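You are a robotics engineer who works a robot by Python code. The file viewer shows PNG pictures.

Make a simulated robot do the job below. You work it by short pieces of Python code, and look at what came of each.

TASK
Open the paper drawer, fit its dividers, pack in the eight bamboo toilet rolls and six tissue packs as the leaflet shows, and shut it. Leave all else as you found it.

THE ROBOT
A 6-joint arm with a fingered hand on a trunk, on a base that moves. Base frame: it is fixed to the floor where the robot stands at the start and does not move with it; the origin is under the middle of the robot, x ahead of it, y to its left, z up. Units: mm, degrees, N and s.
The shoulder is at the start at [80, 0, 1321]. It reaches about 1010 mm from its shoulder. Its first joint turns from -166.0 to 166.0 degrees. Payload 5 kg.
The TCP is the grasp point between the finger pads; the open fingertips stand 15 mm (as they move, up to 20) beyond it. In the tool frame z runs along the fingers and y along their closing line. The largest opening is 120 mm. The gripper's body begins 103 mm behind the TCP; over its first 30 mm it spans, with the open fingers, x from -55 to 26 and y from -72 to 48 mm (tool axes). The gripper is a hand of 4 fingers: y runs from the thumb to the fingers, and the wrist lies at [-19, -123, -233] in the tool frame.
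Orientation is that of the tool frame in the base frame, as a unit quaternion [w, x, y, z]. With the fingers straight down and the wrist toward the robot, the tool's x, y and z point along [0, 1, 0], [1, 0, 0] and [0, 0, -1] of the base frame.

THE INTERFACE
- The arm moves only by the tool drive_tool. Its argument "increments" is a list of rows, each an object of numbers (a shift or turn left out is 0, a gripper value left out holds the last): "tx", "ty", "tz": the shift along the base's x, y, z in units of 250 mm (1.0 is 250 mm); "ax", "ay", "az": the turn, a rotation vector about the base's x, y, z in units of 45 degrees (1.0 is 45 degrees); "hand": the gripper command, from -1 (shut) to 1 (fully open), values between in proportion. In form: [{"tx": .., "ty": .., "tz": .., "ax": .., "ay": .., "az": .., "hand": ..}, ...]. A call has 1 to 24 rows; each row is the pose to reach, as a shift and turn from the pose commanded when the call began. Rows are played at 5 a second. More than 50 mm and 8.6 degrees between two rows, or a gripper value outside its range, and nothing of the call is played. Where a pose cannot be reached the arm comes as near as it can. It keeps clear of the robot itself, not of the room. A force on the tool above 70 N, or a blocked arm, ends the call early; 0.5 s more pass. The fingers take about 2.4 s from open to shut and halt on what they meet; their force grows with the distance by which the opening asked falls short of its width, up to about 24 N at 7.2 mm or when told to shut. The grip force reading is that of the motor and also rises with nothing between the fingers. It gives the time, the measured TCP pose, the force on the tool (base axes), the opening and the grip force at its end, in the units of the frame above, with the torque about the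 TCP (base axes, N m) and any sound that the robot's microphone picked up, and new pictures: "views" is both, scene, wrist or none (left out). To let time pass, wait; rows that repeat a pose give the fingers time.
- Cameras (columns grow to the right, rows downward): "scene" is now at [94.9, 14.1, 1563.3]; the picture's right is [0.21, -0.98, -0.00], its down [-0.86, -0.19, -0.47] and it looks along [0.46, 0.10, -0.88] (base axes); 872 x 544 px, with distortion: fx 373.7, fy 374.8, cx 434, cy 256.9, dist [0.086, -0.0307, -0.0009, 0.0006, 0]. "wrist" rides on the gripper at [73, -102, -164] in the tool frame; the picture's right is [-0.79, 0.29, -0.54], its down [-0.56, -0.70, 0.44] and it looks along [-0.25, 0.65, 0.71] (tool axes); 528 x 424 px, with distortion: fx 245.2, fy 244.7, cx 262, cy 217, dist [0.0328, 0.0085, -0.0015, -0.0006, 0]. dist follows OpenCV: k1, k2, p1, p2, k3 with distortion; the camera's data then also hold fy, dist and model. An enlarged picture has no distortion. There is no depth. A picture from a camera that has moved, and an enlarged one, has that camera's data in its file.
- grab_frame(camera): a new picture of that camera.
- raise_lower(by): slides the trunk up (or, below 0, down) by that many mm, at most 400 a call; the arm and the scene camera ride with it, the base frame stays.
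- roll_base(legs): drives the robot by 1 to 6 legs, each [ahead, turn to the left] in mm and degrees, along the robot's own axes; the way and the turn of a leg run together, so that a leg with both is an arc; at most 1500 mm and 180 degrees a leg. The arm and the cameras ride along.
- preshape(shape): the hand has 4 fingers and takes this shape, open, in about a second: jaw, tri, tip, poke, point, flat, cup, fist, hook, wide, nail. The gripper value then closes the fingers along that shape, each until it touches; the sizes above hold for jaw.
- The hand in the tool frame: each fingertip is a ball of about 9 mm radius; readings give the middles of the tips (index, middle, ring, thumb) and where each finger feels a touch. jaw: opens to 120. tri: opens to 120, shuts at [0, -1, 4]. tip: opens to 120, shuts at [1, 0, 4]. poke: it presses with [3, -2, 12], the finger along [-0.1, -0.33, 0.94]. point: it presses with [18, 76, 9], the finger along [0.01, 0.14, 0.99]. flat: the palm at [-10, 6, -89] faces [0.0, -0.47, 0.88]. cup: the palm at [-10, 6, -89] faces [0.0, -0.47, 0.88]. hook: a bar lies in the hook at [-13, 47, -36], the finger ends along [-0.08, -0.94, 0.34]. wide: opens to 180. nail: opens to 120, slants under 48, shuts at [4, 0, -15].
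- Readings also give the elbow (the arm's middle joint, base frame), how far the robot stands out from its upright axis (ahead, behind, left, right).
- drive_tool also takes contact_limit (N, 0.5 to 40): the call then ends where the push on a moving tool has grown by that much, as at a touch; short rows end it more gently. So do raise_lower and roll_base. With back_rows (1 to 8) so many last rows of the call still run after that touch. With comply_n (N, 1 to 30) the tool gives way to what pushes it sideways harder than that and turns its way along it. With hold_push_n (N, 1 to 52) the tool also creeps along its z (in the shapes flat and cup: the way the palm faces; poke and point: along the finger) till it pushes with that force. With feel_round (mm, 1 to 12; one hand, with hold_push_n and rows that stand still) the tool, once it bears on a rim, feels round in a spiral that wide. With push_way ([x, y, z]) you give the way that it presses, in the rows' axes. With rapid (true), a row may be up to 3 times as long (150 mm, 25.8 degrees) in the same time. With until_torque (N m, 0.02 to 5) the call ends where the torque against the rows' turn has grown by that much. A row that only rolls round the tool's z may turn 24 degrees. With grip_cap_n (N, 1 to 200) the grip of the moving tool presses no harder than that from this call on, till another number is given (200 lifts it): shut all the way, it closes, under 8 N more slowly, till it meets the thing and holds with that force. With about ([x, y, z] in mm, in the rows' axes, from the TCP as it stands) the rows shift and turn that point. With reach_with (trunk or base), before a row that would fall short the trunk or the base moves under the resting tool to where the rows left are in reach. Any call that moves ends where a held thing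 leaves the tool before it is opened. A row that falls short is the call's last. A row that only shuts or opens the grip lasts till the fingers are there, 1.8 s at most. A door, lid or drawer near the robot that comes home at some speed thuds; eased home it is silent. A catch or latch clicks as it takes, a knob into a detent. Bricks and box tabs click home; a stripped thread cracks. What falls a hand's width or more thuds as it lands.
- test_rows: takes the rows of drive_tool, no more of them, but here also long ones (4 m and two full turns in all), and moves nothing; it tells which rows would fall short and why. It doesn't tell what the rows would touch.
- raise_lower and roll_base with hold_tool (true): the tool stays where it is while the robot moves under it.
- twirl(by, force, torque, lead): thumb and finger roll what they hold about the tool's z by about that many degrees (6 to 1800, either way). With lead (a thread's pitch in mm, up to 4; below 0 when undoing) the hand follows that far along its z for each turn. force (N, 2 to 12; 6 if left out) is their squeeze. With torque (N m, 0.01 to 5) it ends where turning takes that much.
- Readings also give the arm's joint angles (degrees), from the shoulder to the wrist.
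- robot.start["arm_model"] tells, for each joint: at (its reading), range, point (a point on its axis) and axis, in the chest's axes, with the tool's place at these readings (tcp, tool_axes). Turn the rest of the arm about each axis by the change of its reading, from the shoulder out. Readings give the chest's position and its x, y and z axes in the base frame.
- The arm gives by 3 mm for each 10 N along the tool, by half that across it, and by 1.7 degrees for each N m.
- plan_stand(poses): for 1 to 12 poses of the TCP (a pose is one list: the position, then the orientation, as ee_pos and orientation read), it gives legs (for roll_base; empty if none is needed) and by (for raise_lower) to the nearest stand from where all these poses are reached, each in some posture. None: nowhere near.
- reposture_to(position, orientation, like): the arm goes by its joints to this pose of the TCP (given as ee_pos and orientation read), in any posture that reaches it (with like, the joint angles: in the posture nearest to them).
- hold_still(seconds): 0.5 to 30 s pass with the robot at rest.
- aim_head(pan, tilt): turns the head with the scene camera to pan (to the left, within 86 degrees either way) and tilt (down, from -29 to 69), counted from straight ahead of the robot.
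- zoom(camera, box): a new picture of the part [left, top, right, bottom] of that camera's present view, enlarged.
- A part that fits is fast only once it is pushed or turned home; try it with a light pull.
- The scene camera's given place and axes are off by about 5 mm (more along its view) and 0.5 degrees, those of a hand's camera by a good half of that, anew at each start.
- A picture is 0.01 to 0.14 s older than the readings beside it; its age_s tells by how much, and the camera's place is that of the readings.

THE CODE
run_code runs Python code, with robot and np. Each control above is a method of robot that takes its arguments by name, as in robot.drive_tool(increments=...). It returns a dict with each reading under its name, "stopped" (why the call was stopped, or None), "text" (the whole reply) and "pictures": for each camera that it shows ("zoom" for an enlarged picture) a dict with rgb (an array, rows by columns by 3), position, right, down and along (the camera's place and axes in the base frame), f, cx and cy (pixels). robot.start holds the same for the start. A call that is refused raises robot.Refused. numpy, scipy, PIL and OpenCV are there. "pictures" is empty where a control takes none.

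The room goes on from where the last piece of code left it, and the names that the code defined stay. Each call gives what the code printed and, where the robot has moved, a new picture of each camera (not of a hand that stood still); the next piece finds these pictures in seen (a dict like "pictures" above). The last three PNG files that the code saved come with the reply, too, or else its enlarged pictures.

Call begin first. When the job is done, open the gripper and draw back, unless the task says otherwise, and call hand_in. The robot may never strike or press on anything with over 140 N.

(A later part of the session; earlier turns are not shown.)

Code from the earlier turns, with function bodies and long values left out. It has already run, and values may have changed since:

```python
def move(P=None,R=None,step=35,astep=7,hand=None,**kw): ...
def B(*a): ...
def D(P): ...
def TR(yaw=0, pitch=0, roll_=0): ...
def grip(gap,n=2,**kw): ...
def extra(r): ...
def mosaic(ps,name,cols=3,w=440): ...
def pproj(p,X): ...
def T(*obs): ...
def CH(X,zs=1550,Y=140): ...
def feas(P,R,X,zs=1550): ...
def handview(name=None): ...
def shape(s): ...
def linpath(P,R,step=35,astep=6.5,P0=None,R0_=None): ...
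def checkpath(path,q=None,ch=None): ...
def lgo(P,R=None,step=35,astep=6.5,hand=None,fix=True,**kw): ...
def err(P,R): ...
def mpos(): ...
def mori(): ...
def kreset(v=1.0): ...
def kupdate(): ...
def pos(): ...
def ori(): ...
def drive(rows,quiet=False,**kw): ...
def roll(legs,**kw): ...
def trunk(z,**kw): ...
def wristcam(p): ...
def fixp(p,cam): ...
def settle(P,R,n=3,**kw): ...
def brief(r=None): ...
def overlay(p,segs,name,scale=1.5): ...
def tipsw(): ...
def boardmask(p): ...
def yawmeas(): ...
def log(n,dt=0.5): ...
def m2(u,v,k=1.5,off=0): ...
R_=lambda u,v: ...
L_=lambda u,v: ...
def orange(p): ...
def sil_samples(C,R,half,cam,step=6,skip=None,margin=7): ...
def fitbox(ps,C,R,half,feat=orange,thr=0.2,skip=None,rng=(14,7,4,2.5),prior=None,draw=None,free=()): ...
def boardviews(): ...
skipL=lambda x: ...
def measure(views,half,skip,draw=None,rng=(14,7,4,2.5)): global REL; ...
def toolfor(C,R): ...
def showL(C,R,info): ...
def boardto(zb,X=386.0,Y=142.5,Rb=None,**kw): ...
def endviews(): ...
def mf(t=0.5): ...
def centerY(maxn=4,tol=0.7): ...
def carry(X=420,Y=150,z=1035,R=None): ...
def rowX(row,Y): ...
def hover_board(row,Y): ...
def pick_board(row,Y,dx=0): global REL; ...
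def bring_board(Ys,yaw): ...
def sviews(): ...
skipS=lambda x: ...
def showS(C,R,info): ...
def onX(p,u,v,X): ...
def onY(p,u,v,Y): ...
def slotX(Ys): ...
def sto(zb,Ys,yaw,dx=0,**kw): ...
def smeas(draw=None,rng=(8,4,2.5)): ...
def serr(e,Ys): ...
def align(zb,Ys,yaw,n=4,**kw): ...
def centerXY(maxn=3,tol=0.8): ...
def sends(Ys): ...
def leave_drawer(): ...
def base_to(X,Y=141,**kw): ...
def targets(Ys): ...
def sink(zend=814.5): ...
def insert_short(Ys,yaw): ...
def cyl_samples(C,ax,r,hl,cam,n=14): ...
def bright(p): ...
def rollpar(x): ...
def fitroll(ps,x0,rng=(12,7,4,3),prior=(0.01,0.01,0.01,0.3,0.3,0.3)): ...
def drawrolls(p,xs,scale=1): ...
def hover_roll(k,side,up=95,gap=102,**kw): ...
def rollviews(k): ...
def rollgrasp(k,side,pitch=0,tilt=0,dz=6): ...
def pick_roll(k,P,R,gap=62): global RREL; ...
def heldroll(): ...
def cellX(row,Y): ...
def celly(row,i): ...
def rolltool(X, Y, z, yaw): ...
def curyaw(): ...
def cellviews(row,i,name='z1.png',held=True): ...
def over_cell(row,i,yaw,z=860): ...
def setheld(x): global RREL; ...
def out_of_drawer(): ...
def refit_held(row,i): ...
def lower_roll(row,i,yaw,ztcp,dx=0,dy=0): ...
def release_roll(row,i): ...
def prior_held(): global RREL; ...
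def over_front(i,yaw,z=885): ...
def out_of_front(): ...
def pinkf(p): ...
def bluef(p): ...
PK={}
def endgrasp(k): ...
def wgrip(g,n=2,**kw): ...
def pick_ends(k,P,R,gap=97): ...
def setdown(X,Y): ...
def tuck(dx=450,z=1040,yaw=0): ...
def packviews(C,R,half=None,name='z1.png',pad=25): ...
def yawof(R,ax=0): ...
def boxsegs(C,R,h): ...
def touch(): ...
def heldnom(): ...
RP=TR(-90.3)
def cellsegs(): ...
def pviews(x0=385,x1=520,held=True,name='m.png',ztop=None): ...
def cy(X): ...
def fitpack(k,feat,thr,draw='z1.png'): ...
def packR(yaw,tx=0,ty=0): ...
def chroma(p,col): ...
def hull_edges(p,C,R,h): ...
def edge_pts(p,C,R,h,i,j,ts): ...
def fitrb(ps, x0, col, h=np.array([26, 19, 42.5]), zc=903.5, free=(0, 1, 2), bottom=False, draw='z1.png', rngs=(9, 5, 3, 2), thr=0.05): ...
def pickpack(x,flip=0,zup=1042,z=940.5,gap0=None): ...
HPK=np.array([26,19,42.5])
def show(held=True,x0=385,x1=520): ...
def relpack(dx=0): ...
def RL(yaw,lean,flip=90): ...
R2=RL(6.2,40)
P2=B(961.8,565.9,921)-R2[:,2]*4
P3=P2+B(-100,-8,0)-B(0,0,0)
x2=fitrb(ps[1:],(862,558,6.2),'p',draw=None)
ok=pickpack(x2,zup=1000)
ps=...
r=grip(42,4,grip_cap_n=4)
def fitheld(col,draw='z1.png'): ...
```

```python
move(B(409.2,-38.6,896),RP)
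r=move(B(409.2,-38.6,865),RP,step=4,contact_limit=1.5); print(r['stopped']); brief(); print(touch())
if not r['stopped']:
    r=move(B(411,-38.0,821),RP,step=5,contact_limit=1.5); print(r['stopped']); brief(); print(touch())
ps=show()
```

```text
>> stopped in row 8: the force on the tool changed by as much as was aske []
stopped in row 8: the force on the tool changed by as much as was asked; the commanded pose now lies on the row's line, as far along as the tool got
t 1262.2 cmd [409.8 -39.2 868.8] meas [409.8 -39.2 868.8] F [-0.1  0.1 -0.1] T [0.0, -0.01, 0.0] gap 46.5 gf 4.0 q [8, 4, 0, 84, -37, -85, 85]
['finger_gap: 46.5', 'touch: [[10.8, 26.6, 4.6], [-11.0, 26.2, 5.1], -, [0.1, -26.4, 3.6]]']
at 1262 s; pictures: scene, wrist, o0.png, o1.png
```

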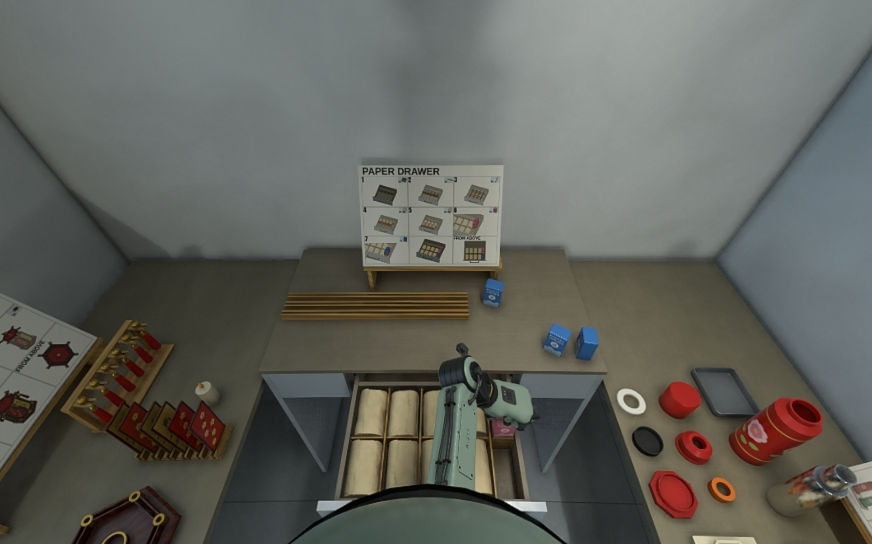

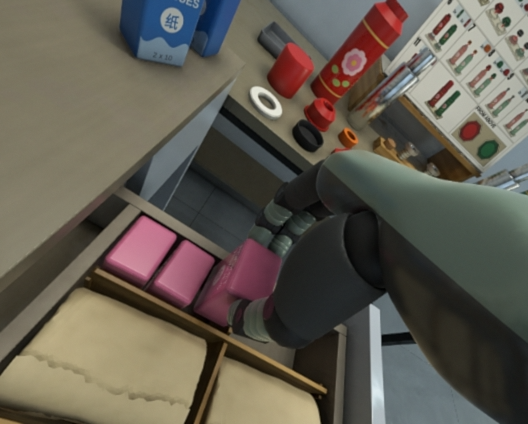

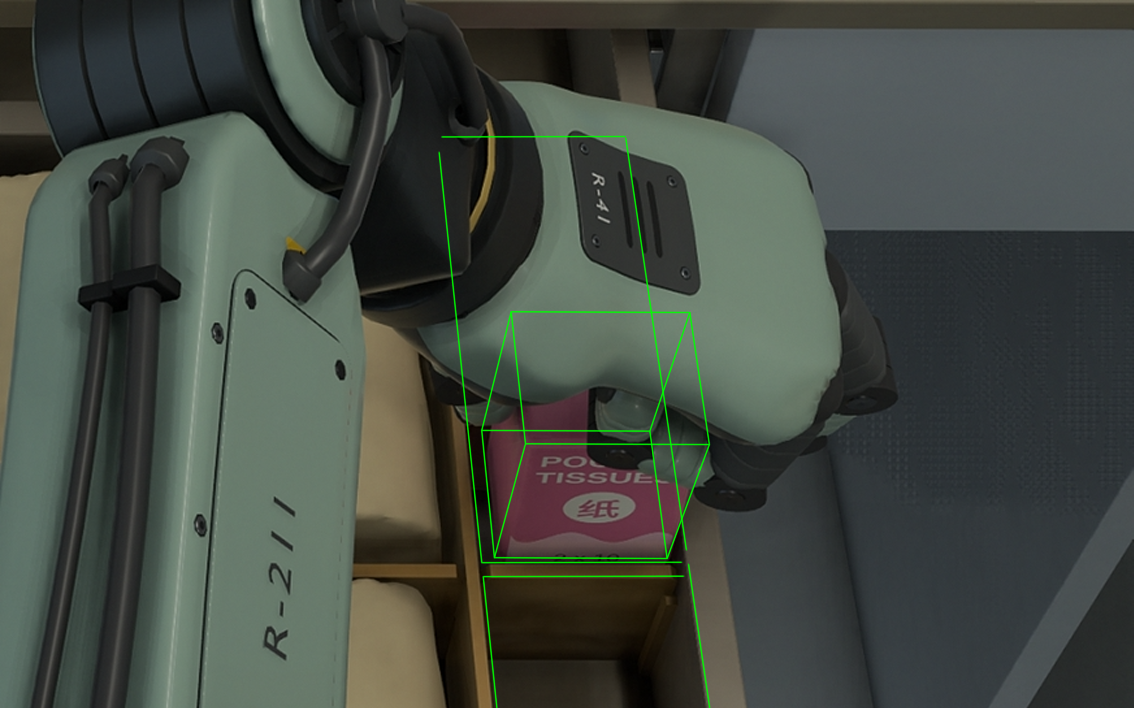

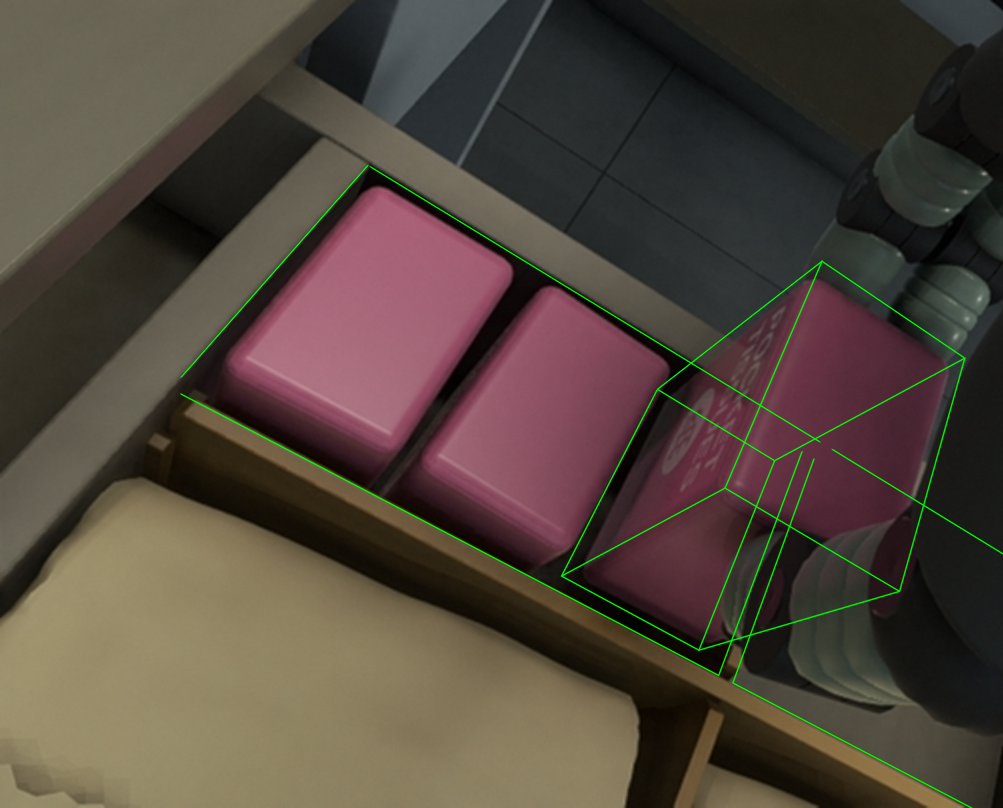

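```python
move(B(410,-38.6,873),RP,step=4)
move(B(413,-36.6,873),RP,step=4)
r=move(B(413,-36.6,855),RP,step=3,contact_limit=2); print(r['stopped']); brief(); print(touch())
if not r['stopped']:
    r=move(B(413,-36.8,821),RP,step=5,contact_limit=2); print(r['stopped']); brief(); print(touch())
ps=show()
```

```text
None
t 1265.4 cmd [412.8 -36.3 854.8] meas [412.3 -35.3 854.3] F [ 0.3 -0.5 -0.5] T [-0.01, -0.02, 0.01] gap 47.4 gf 3.9 q [7, 5, 0, 81, -37, -83, 86]
['finger_gap: 47.4', 'touch: [[11.2, 26.8, 4.4], [-10.6, 26.4, 4.9], -, [0.0, -26.0, 4.0]]']
None
t 1267.1 cmd [413.  -36.6 821.1] meas [413.2 -36.  821.5] F [ 0.3 -0.2 -0.8] T [0.02, 0.03, -0.01] gap 48.1 gf 4.3 q [7, 6, 0, 74, -37, -78, 90]
['finger_gap: 48.1', 'touch: [[11.8, 26.6, 5.1], [-10.7, 26.4, 4.9], -, [1.2, -25.8, 3.2]]']
at 1267 s; pictures: scene, wrist, o0.png, o1.png
```

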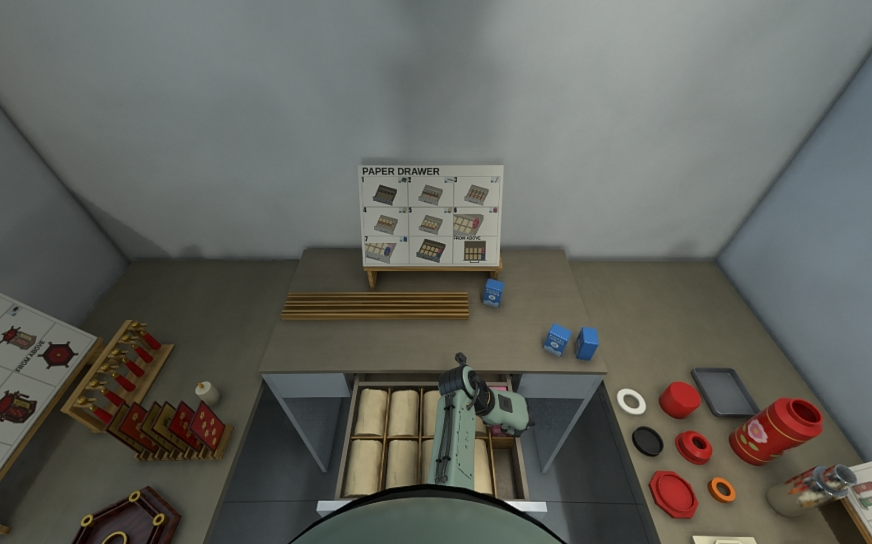

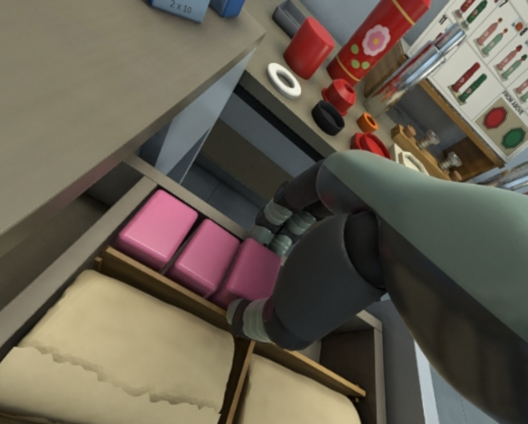

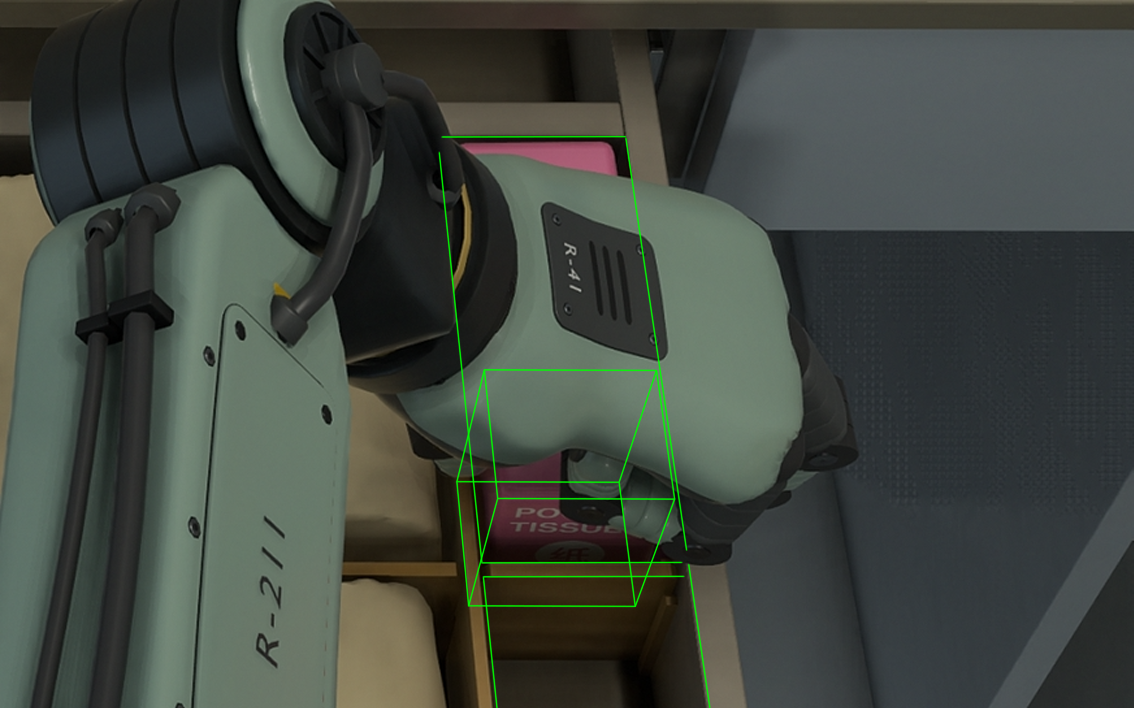

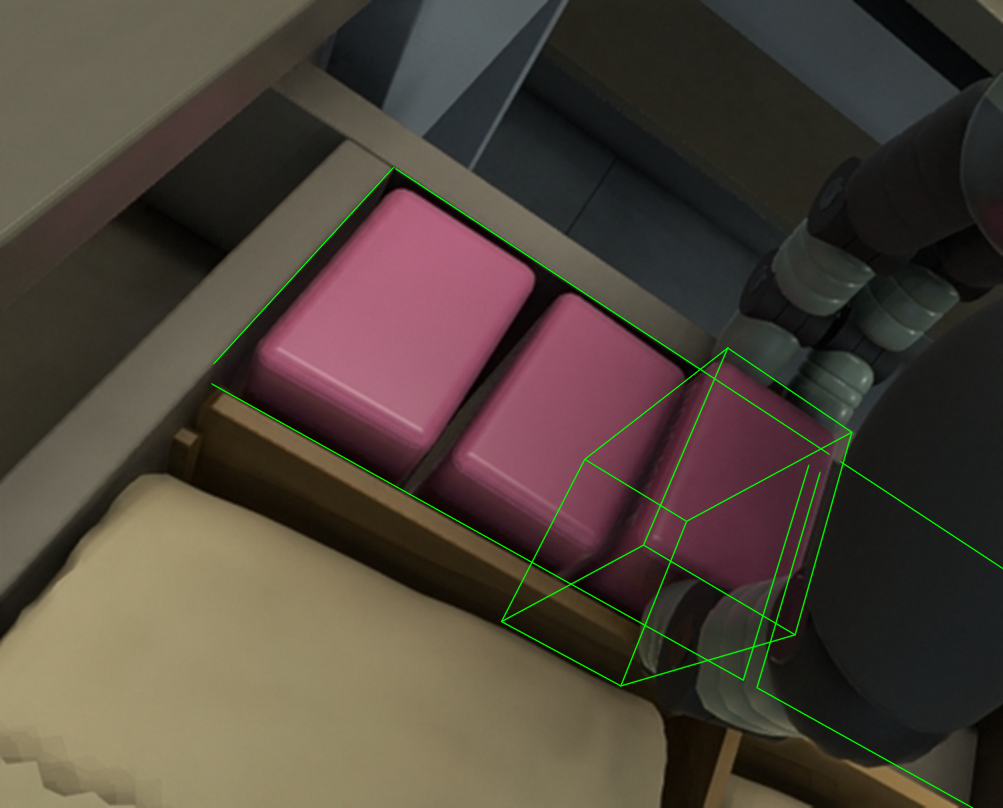

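```python
move(B(413,-37.3,820.5),RP,step=2)
relpack()
lgo(B(385,-30,905),RP)
ps=pviews(250,520,held=False)
mosaic(ps,'m.png',2,760)
```

```text
[] ['finger_gap: 54.7']
[] ['finger_gap: 62.4']
at 1273 s; pictures: scene, wrist, m.png
```

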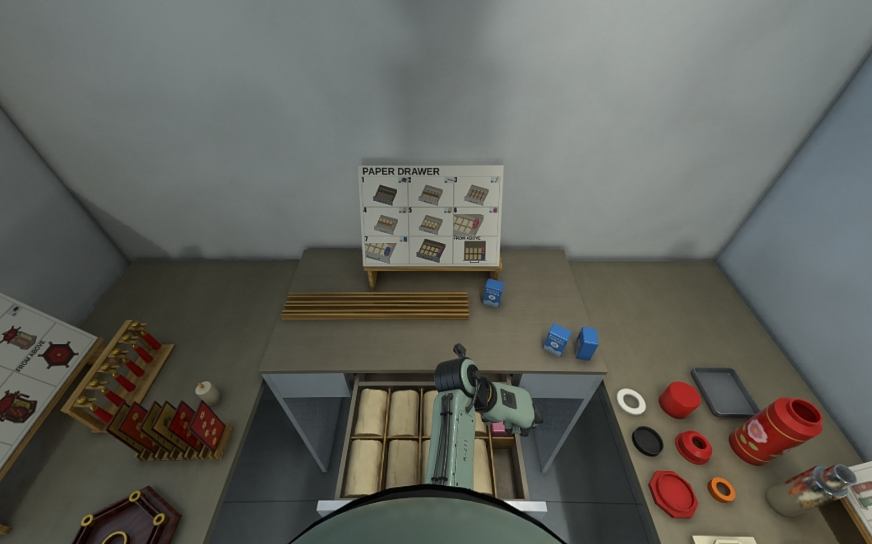

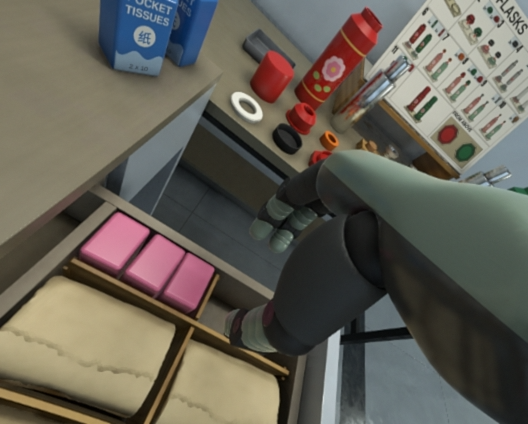

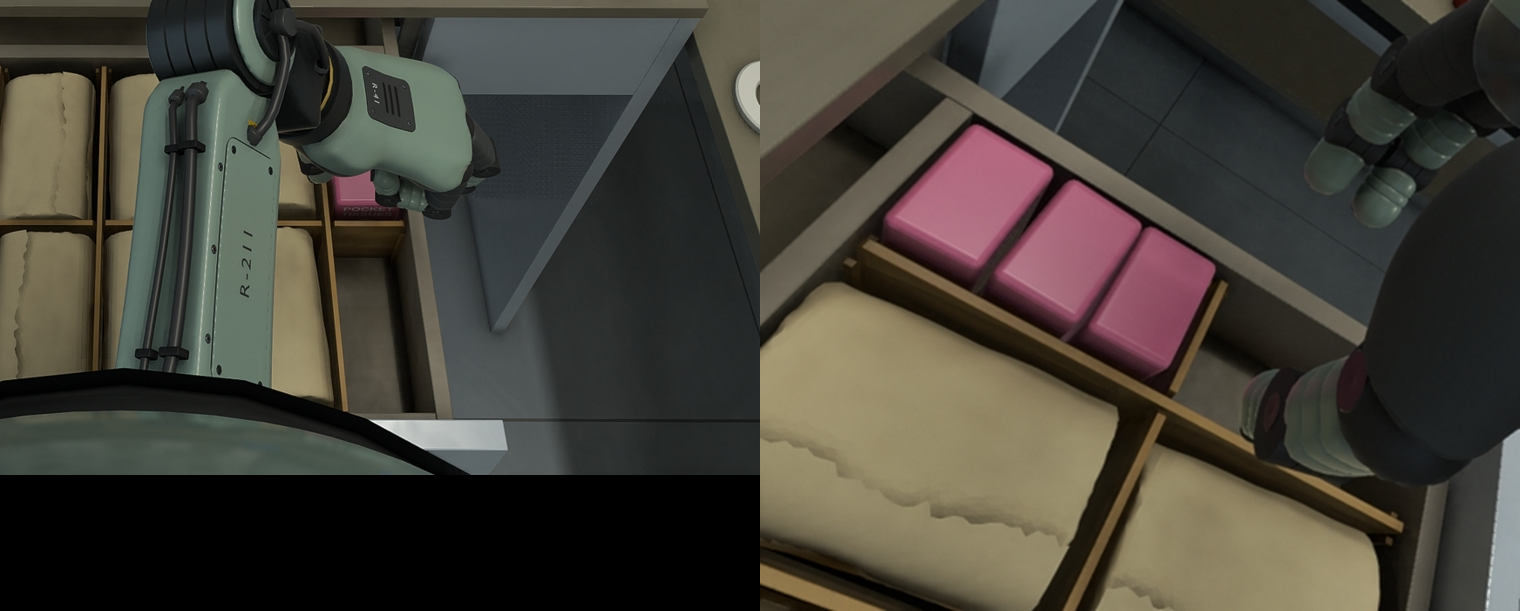

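```python
for k,(x,y,yw) in dict(b1=(602.9,-203.8,55.3),b2=(592.9,-280.6,-11),b3=(772.5,-47.4,69.4)).items():
    for X in (-96,0,80):
        print(k,X,[ (np.round(q).astype(int).tolist(),round(e,1)) for q,e in (feas(B(x,y,z),TR(yw),X,1550) for z in (940,1050))])
```

```text
b1 -96 [([38, 56, 0, 12, 39, -66, -108], 42.8), ([39, 64, 0, 12, 37, -78, -102], 13.9)]
b1 0 [([44, 55, 0, 12, 38, -76, -112], 2.5), ([44, 44, 0, 52, 37, -101, -94], 0.0)]
b1 80 [([50, 35, 0, 51, 36, -95, -105], 0.0), ([50, 34, 0, 70, 38, -110, -93], 0.0)]
b2 -96 [([41, 46, 0, 30, 25, -45, -42], 0.0), ([41, 41, 0, 58, 19, -67, -32], 0.0)]
b2 0 [([47, 29, 0, 61, 24, -61, -42], 0.0), ([47, 30, 0, 78, 21, -77, -35], 0.0)]
b2 80 [([53, 20, 0, 75, 26, -68, -46], 0.0), ([53, 22, 0, 90, 24, -84, -39], 0.0)]
b3 -96 [([20, 57, 0, 12, 39, -53, -107], 101.9), ([21, 65, 0, 12, 38, -65, -101], 72.3)]
b3 0 [([24, 56, 0, 12, 39, -64, -108], 48.4), ([25, 64, 0, 12, 37, -77, -102], 19.5)]
b3 80 [([28, 55, 0, 12, 38, -74, -110], 7.9), ([28, 47, 0, 47, 37, -97, -93], 0.0)]
at 1273 s; pictures: none, as the robot has not moved
```

```python
lgo(B(420,-30,1015),TR(-70))
grip(76,2)
lgo(B(520,-200,1030),TR(-25))
lgo(B(586,-281,1010),TR(-11))
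settle(B(586,-281,1010),TR(-11),2)
brief()
ps=packviews(*PK['b2'])
xb=fitrb(ps[1:],(592.9,-280.6,-11),'b',draw=None)
fitrb(ps[:1],(592.9,-280.6,-11),'b',draw=None)
fitrb(ps,xb[:3],'b')
```

```text
t 1282.7 cmd [ 585.9 -280.9 1010. ] meas [ 585.4 -280.5 1009.9] F [ 0.1  0.4 -0.8] T [-0.01, 0.01, -0.03] gap 74.5 gf 0.0 q [41, 40, 0, 53, 20, -62, -35]
fit [ 591.6 -280.6  -11.8    0.     0.     0.     0.     0. ] n 48 med 0.19
fit [ 592.2 -280.1  -11.     0.     0.     0.     0.     0. ] n 43 med 0.02
fit [ 591.8 -280.2  -11.4    0.     0.     0.     0.     0. ] n 90 med 0.23
at 1283 s; pictures: scene, wrist, z1.png
```

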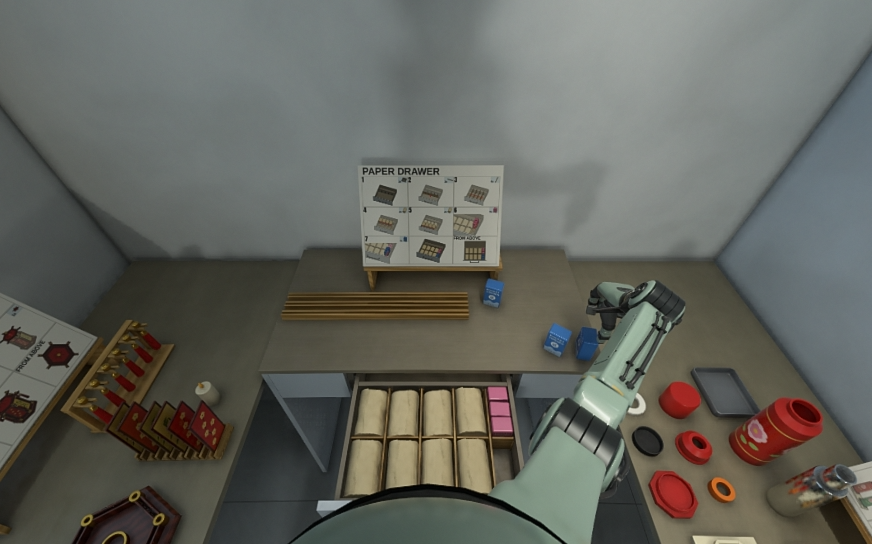

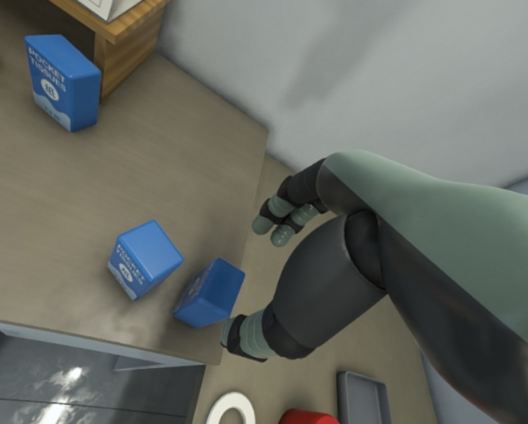

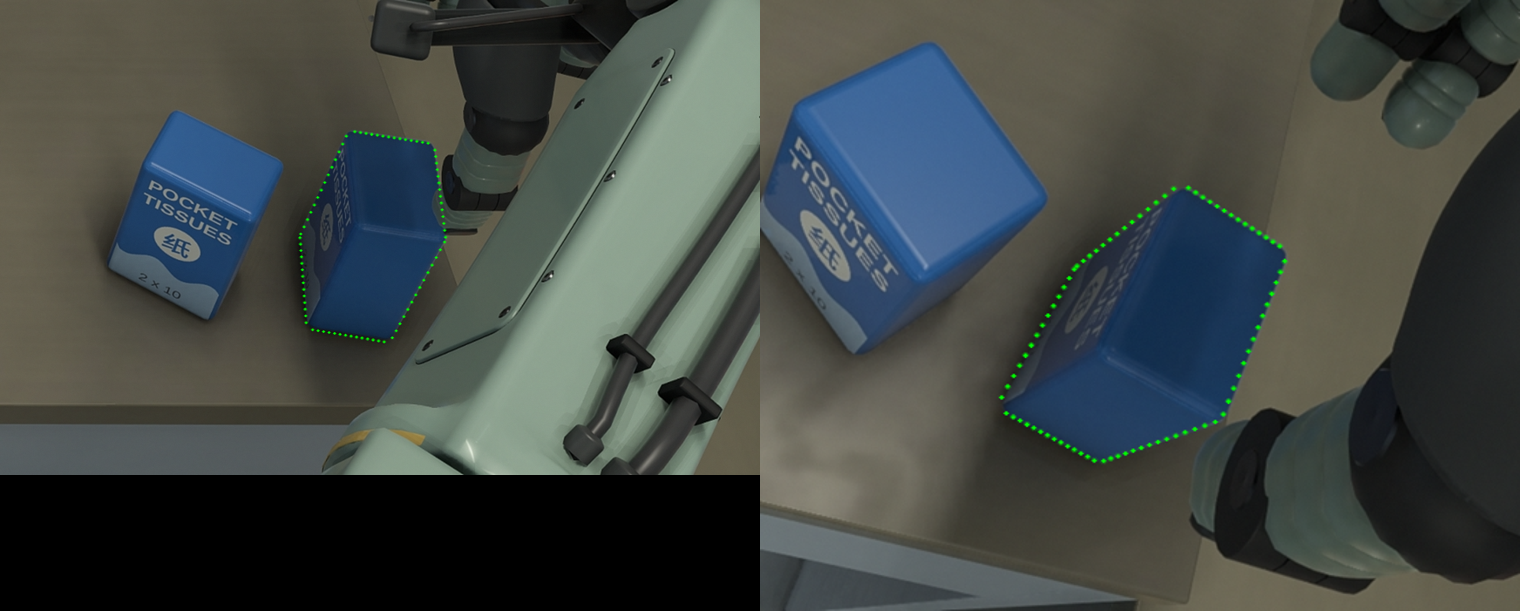

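```python
def pickpack(x,flip=0,zup=1042,z=940.5):
    R=TR(x[2]+flip); c=x[:2]
    move(B(*c,975),R)
    r=move(B(*c,z),R,step=10,contact_limit=3)
    if r['stopped']: print('STOP',r['stopped']); brief(); return False
    grip(57,2,grip_cap_n=4)
    move(B(*c,z),R)
    grip(51,2,grip_cap_n=4)
    r=grip(42,5,grip_cap_n=4); brief(); print(touch(),extra(r))
    move(B(*c,960),R,step=8)
    r=lgo(B(*c,zup),R,step=20); brief(); print(touch(),extra(r))
    return True
xb[:3]=(591.7,-280.5,-11.5)
if pickpack(xb):
    lgo(B(480,-230,1040),TR(-30))
    lgo(B(380,-80,960),TR(-75))
    lgo(B(340,-37,930),RP)
    settle(B(340,cy(340),900),RP,2)
    brief(); print(touch())
    Cc,Rr=fitheld('b')
    ps=show(True,250,385)
```

```text
t 1289.4 cmd [ 591.8 -280.6  940.6] meas [ 592.1 -281.2  940.8] F [-0.6  0.1  0.5] T [0.01, 0.01, -0.01] gap 49.9 gf 4.6 q [40, 44, 0, 33, 23, -46, -40]
['finger_gap: 49.9', 'touch: [[12.2, 25.7, 3.7], [-11.2, 26.6, 4.4], -, [-0.3, -25.5, 2.6]]'] []
t 1292.0 cmd [ 591.7 -280.6 1041.9] meas [ 591.7 -281.3 1041.6] F [-0.4 -1.2 -0.8] T [0.02, 0.01, 0.02] gap 49.9 gf 4.0 q [40, 41, 0, 57, 19, -66, -32]
['finger_gap: 49.9', 'touch: [[12.2, 26.2, 3.9], [-11.1, 25.2, 3.8], -, [-0.1, -25.8, 3.2]]'] []
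t 1299.6 cmd [340.  -37.2 900. ] meas [340.9 -37.  901. ] F [0.2 0.8 0. ] T [0.02, 0.02, 0.05] gap 48.7 gf 4.1 q [9, -6, 0, 101, -37, -89, 80]
['finger_gap: 48.7', 'touch: [[11.1, 26.3, 4.6], [-11.4, 25.8, 4.1], -, [0.2, -25.5, 3.1]]']
fit [339.6 -36.  -90.6   2.5   0.    0.   -1.6  -1. ] n 88 med 0.21
nom [340.  -36.5 863. ] bottom [338.4 -36.7 823. ] top [340.8 -35.3 908. ]
at 1300 s; pictures: scene, wrist, z1.png, o0.png, o1.png
```

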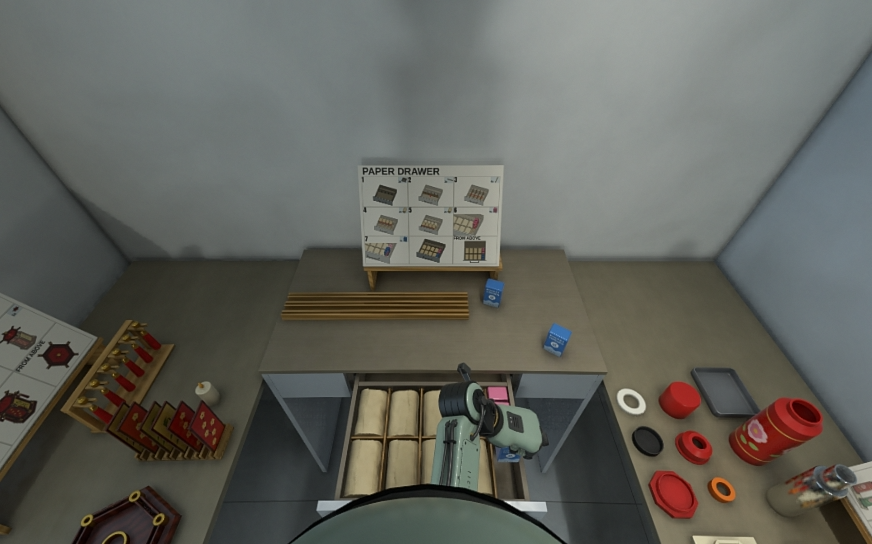

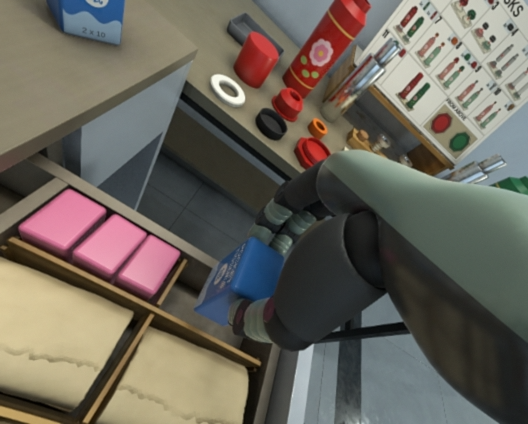

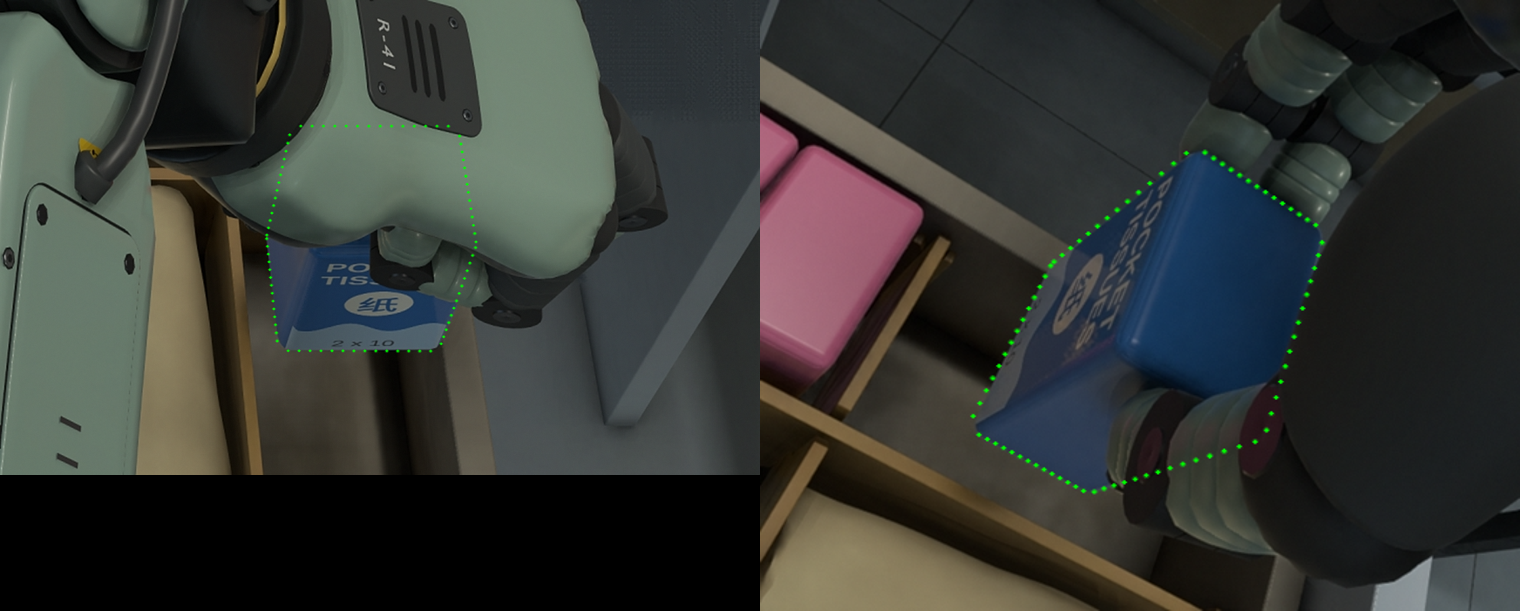

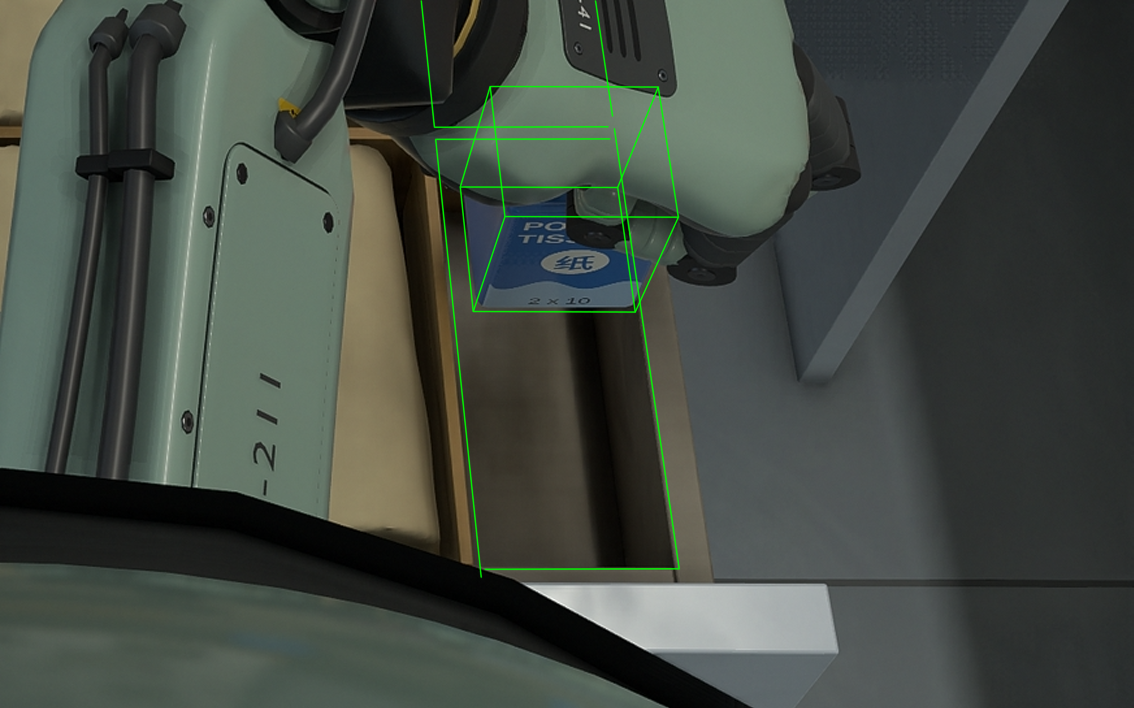

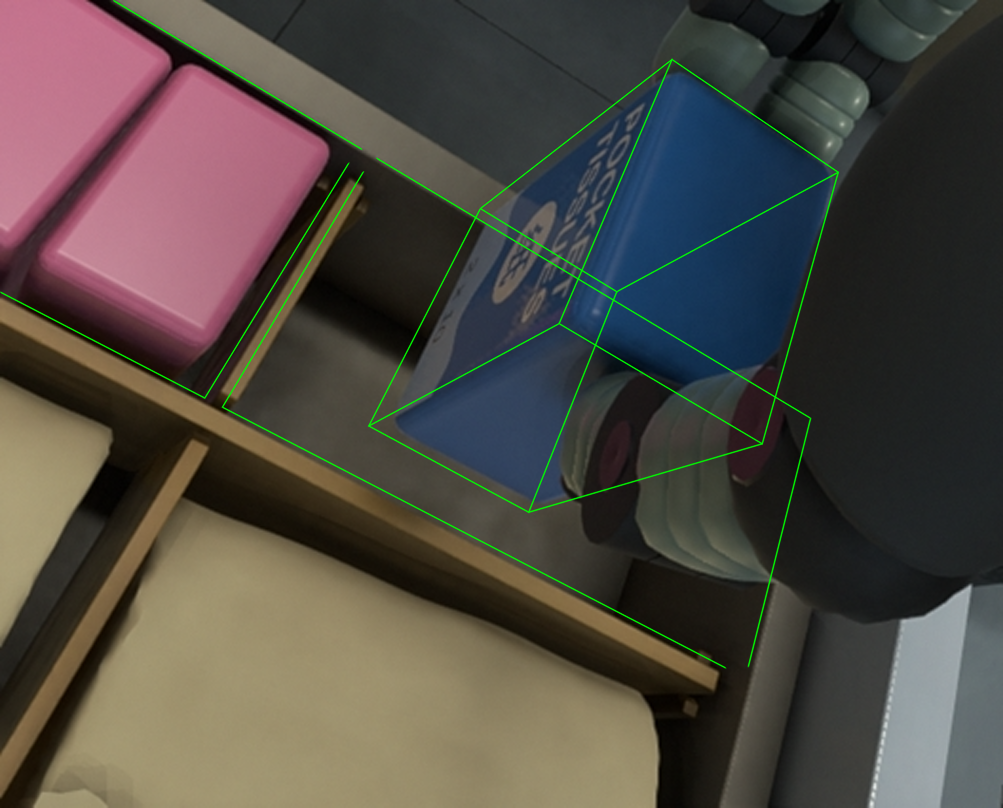

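```python
r=move(B(340,-37.4,823),RP,step=8,contact_limit=2.5)
print(r['stopped']); brief(); print(touch())
if not r['stopped']:
    r=move(B(359,-36.5,821),RP,step=3,contact_limit=1.5)
    print(r['stopped']); brief(); print(touch(), mf(0.5))
    ps=show(True,250,385)
```

```text
None
t 1303.1 cmd [340.2 -37.2 822.8] meas [340.8 -36.4 821.9] F [ 0.1 -0.1 -0.2] T [0.02, 0.02, -0.03] gap 48.7 gf 3.5 q [9, -4, 0, 86, -38, -78, 88]
['finger_gap: 48.7', 'touch: [[10.8, 26.0, 5.2], [-10.9, 25.1, 3.6], -, [1.2, -25.6, 3.0]]']
None
t 1305.0 cmd [359.  -36.6 820.9] meas [358.8 -36.9 820.5] F [ 0.5 -0.8  0.5] T [0.0, -0.02, 0.01] gap 48.7 gf 4.1 q [8, -1, 0, 83, -38, -78, 89]
['finger_gap: 48.7', 'touch: [[10.9, 26.0, 5.1], [-10.6, 25.7, 4.8], -, [-1.3, -26.1, 3.3]]'] [ 0.   0.3 -0.5]
at 1306 s; pictures: scene, wrist, o0.png, o1.png
```

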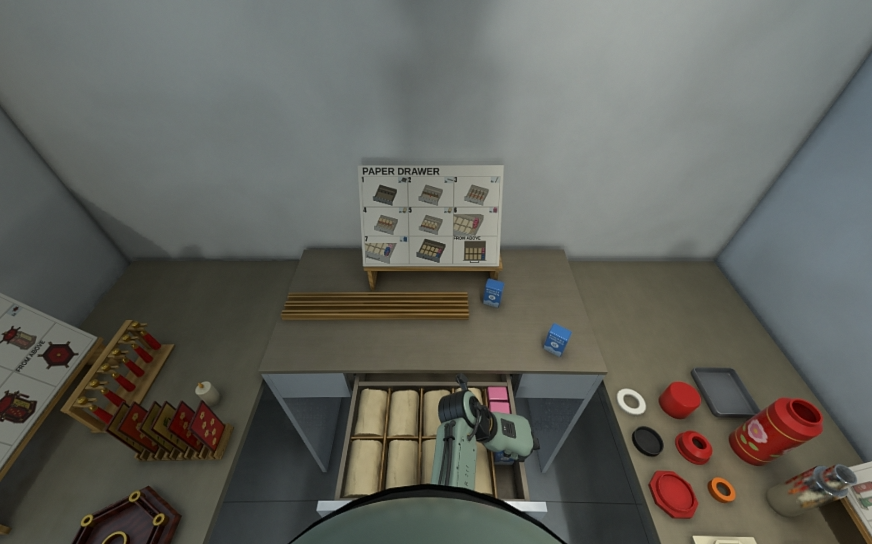

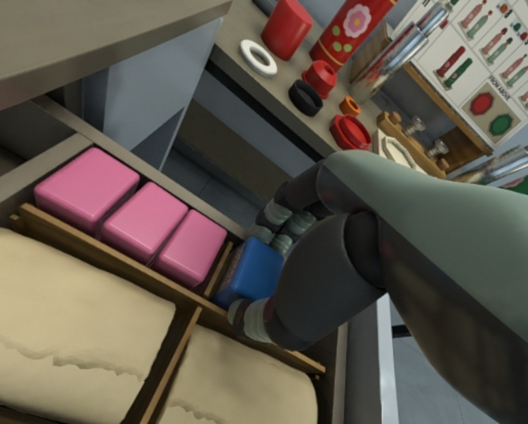

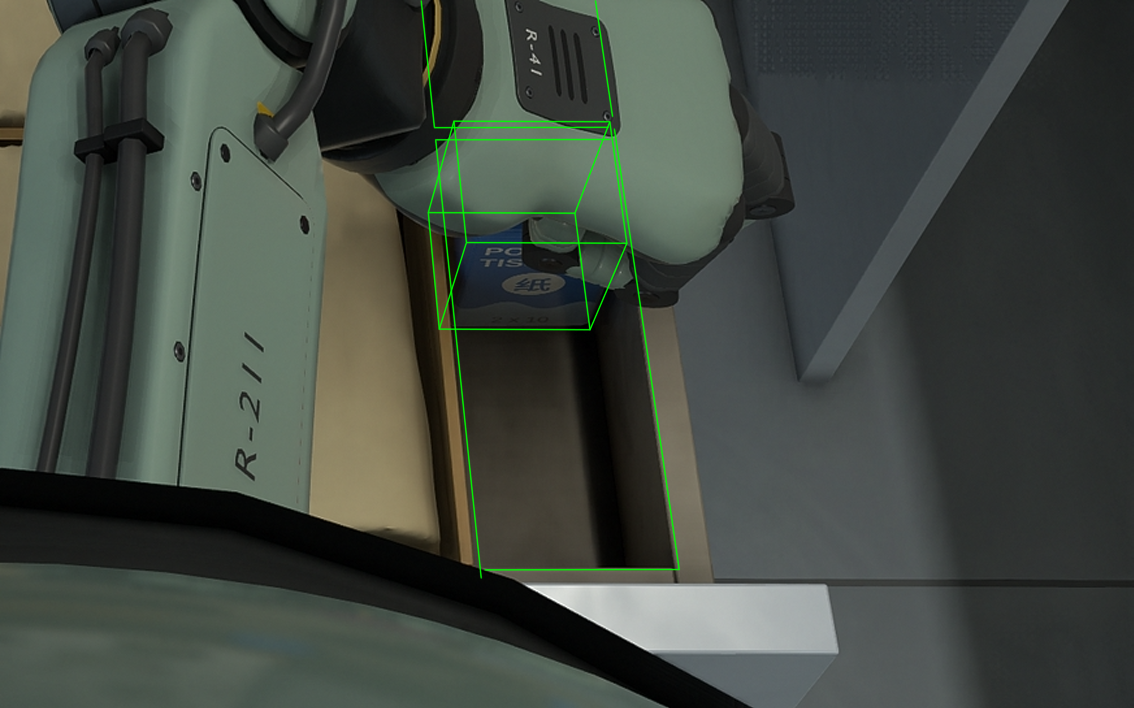

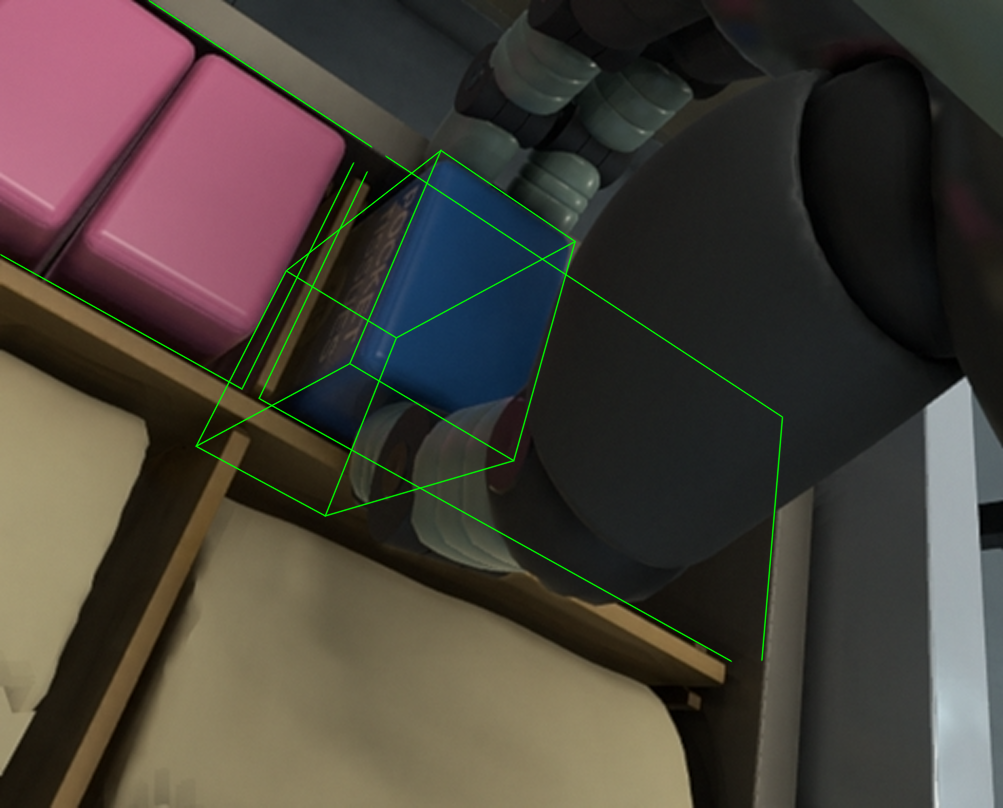

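```python
relpack()
lgo(B(340,-30,905),RP)
ps=pviews(250,400,held=False)
mosaic(ps,'m.png',2,760)
lgo(B(400,20,985),TR(-55))
tuck()
base_to(70)
grip(76,2)
lgo(B(585,-170,1030),TR(35))
lgo(B(599,-209,1010),TR(55.3))
settle(B(599,-209,1010),TR(55.3),3)
brief()
ps=packviews(*PK['b1'])
xb=fitrb(ps[1:],(602.9,-203.8,55.3),'b',draw=None)
fitrb(ps[:1],(602.9,-203.8,55.3),'b',draw=None)
xb2=fitrb(ps,xb[:3],'b')
```

```text
[] ['finger_gap: 55.6']
[] ['finger_gap: 62.5']
desk frame (array([ 71. , 137.2]), 0.1999999999999993)
t 1327.8 cmd [ 598.9 -208.9 1009.8] meas [ 598.6 -208.3 1008.8] F [-0.8 -0.4 -0.3] T [0.01, 0.01, -0.01] gap 74.3 gf 0.0 q [49, 34, 0, 63, 37, -105, -97]
fit [ 602.5 -205.4   54.4    0.     0.     0.     0.     0. ] n 48 med 0.18
fit [ 602.6 -203.9   55.     0.     0.     0.     0.     0. ] n 48 med 0.0
fit [ 603.4 -204.7   54.8    0.     0.     0.     0.     0. ] n 95 med 0.44
at 1328 s; pictures: scene, wrist, m.png, z1.png
```

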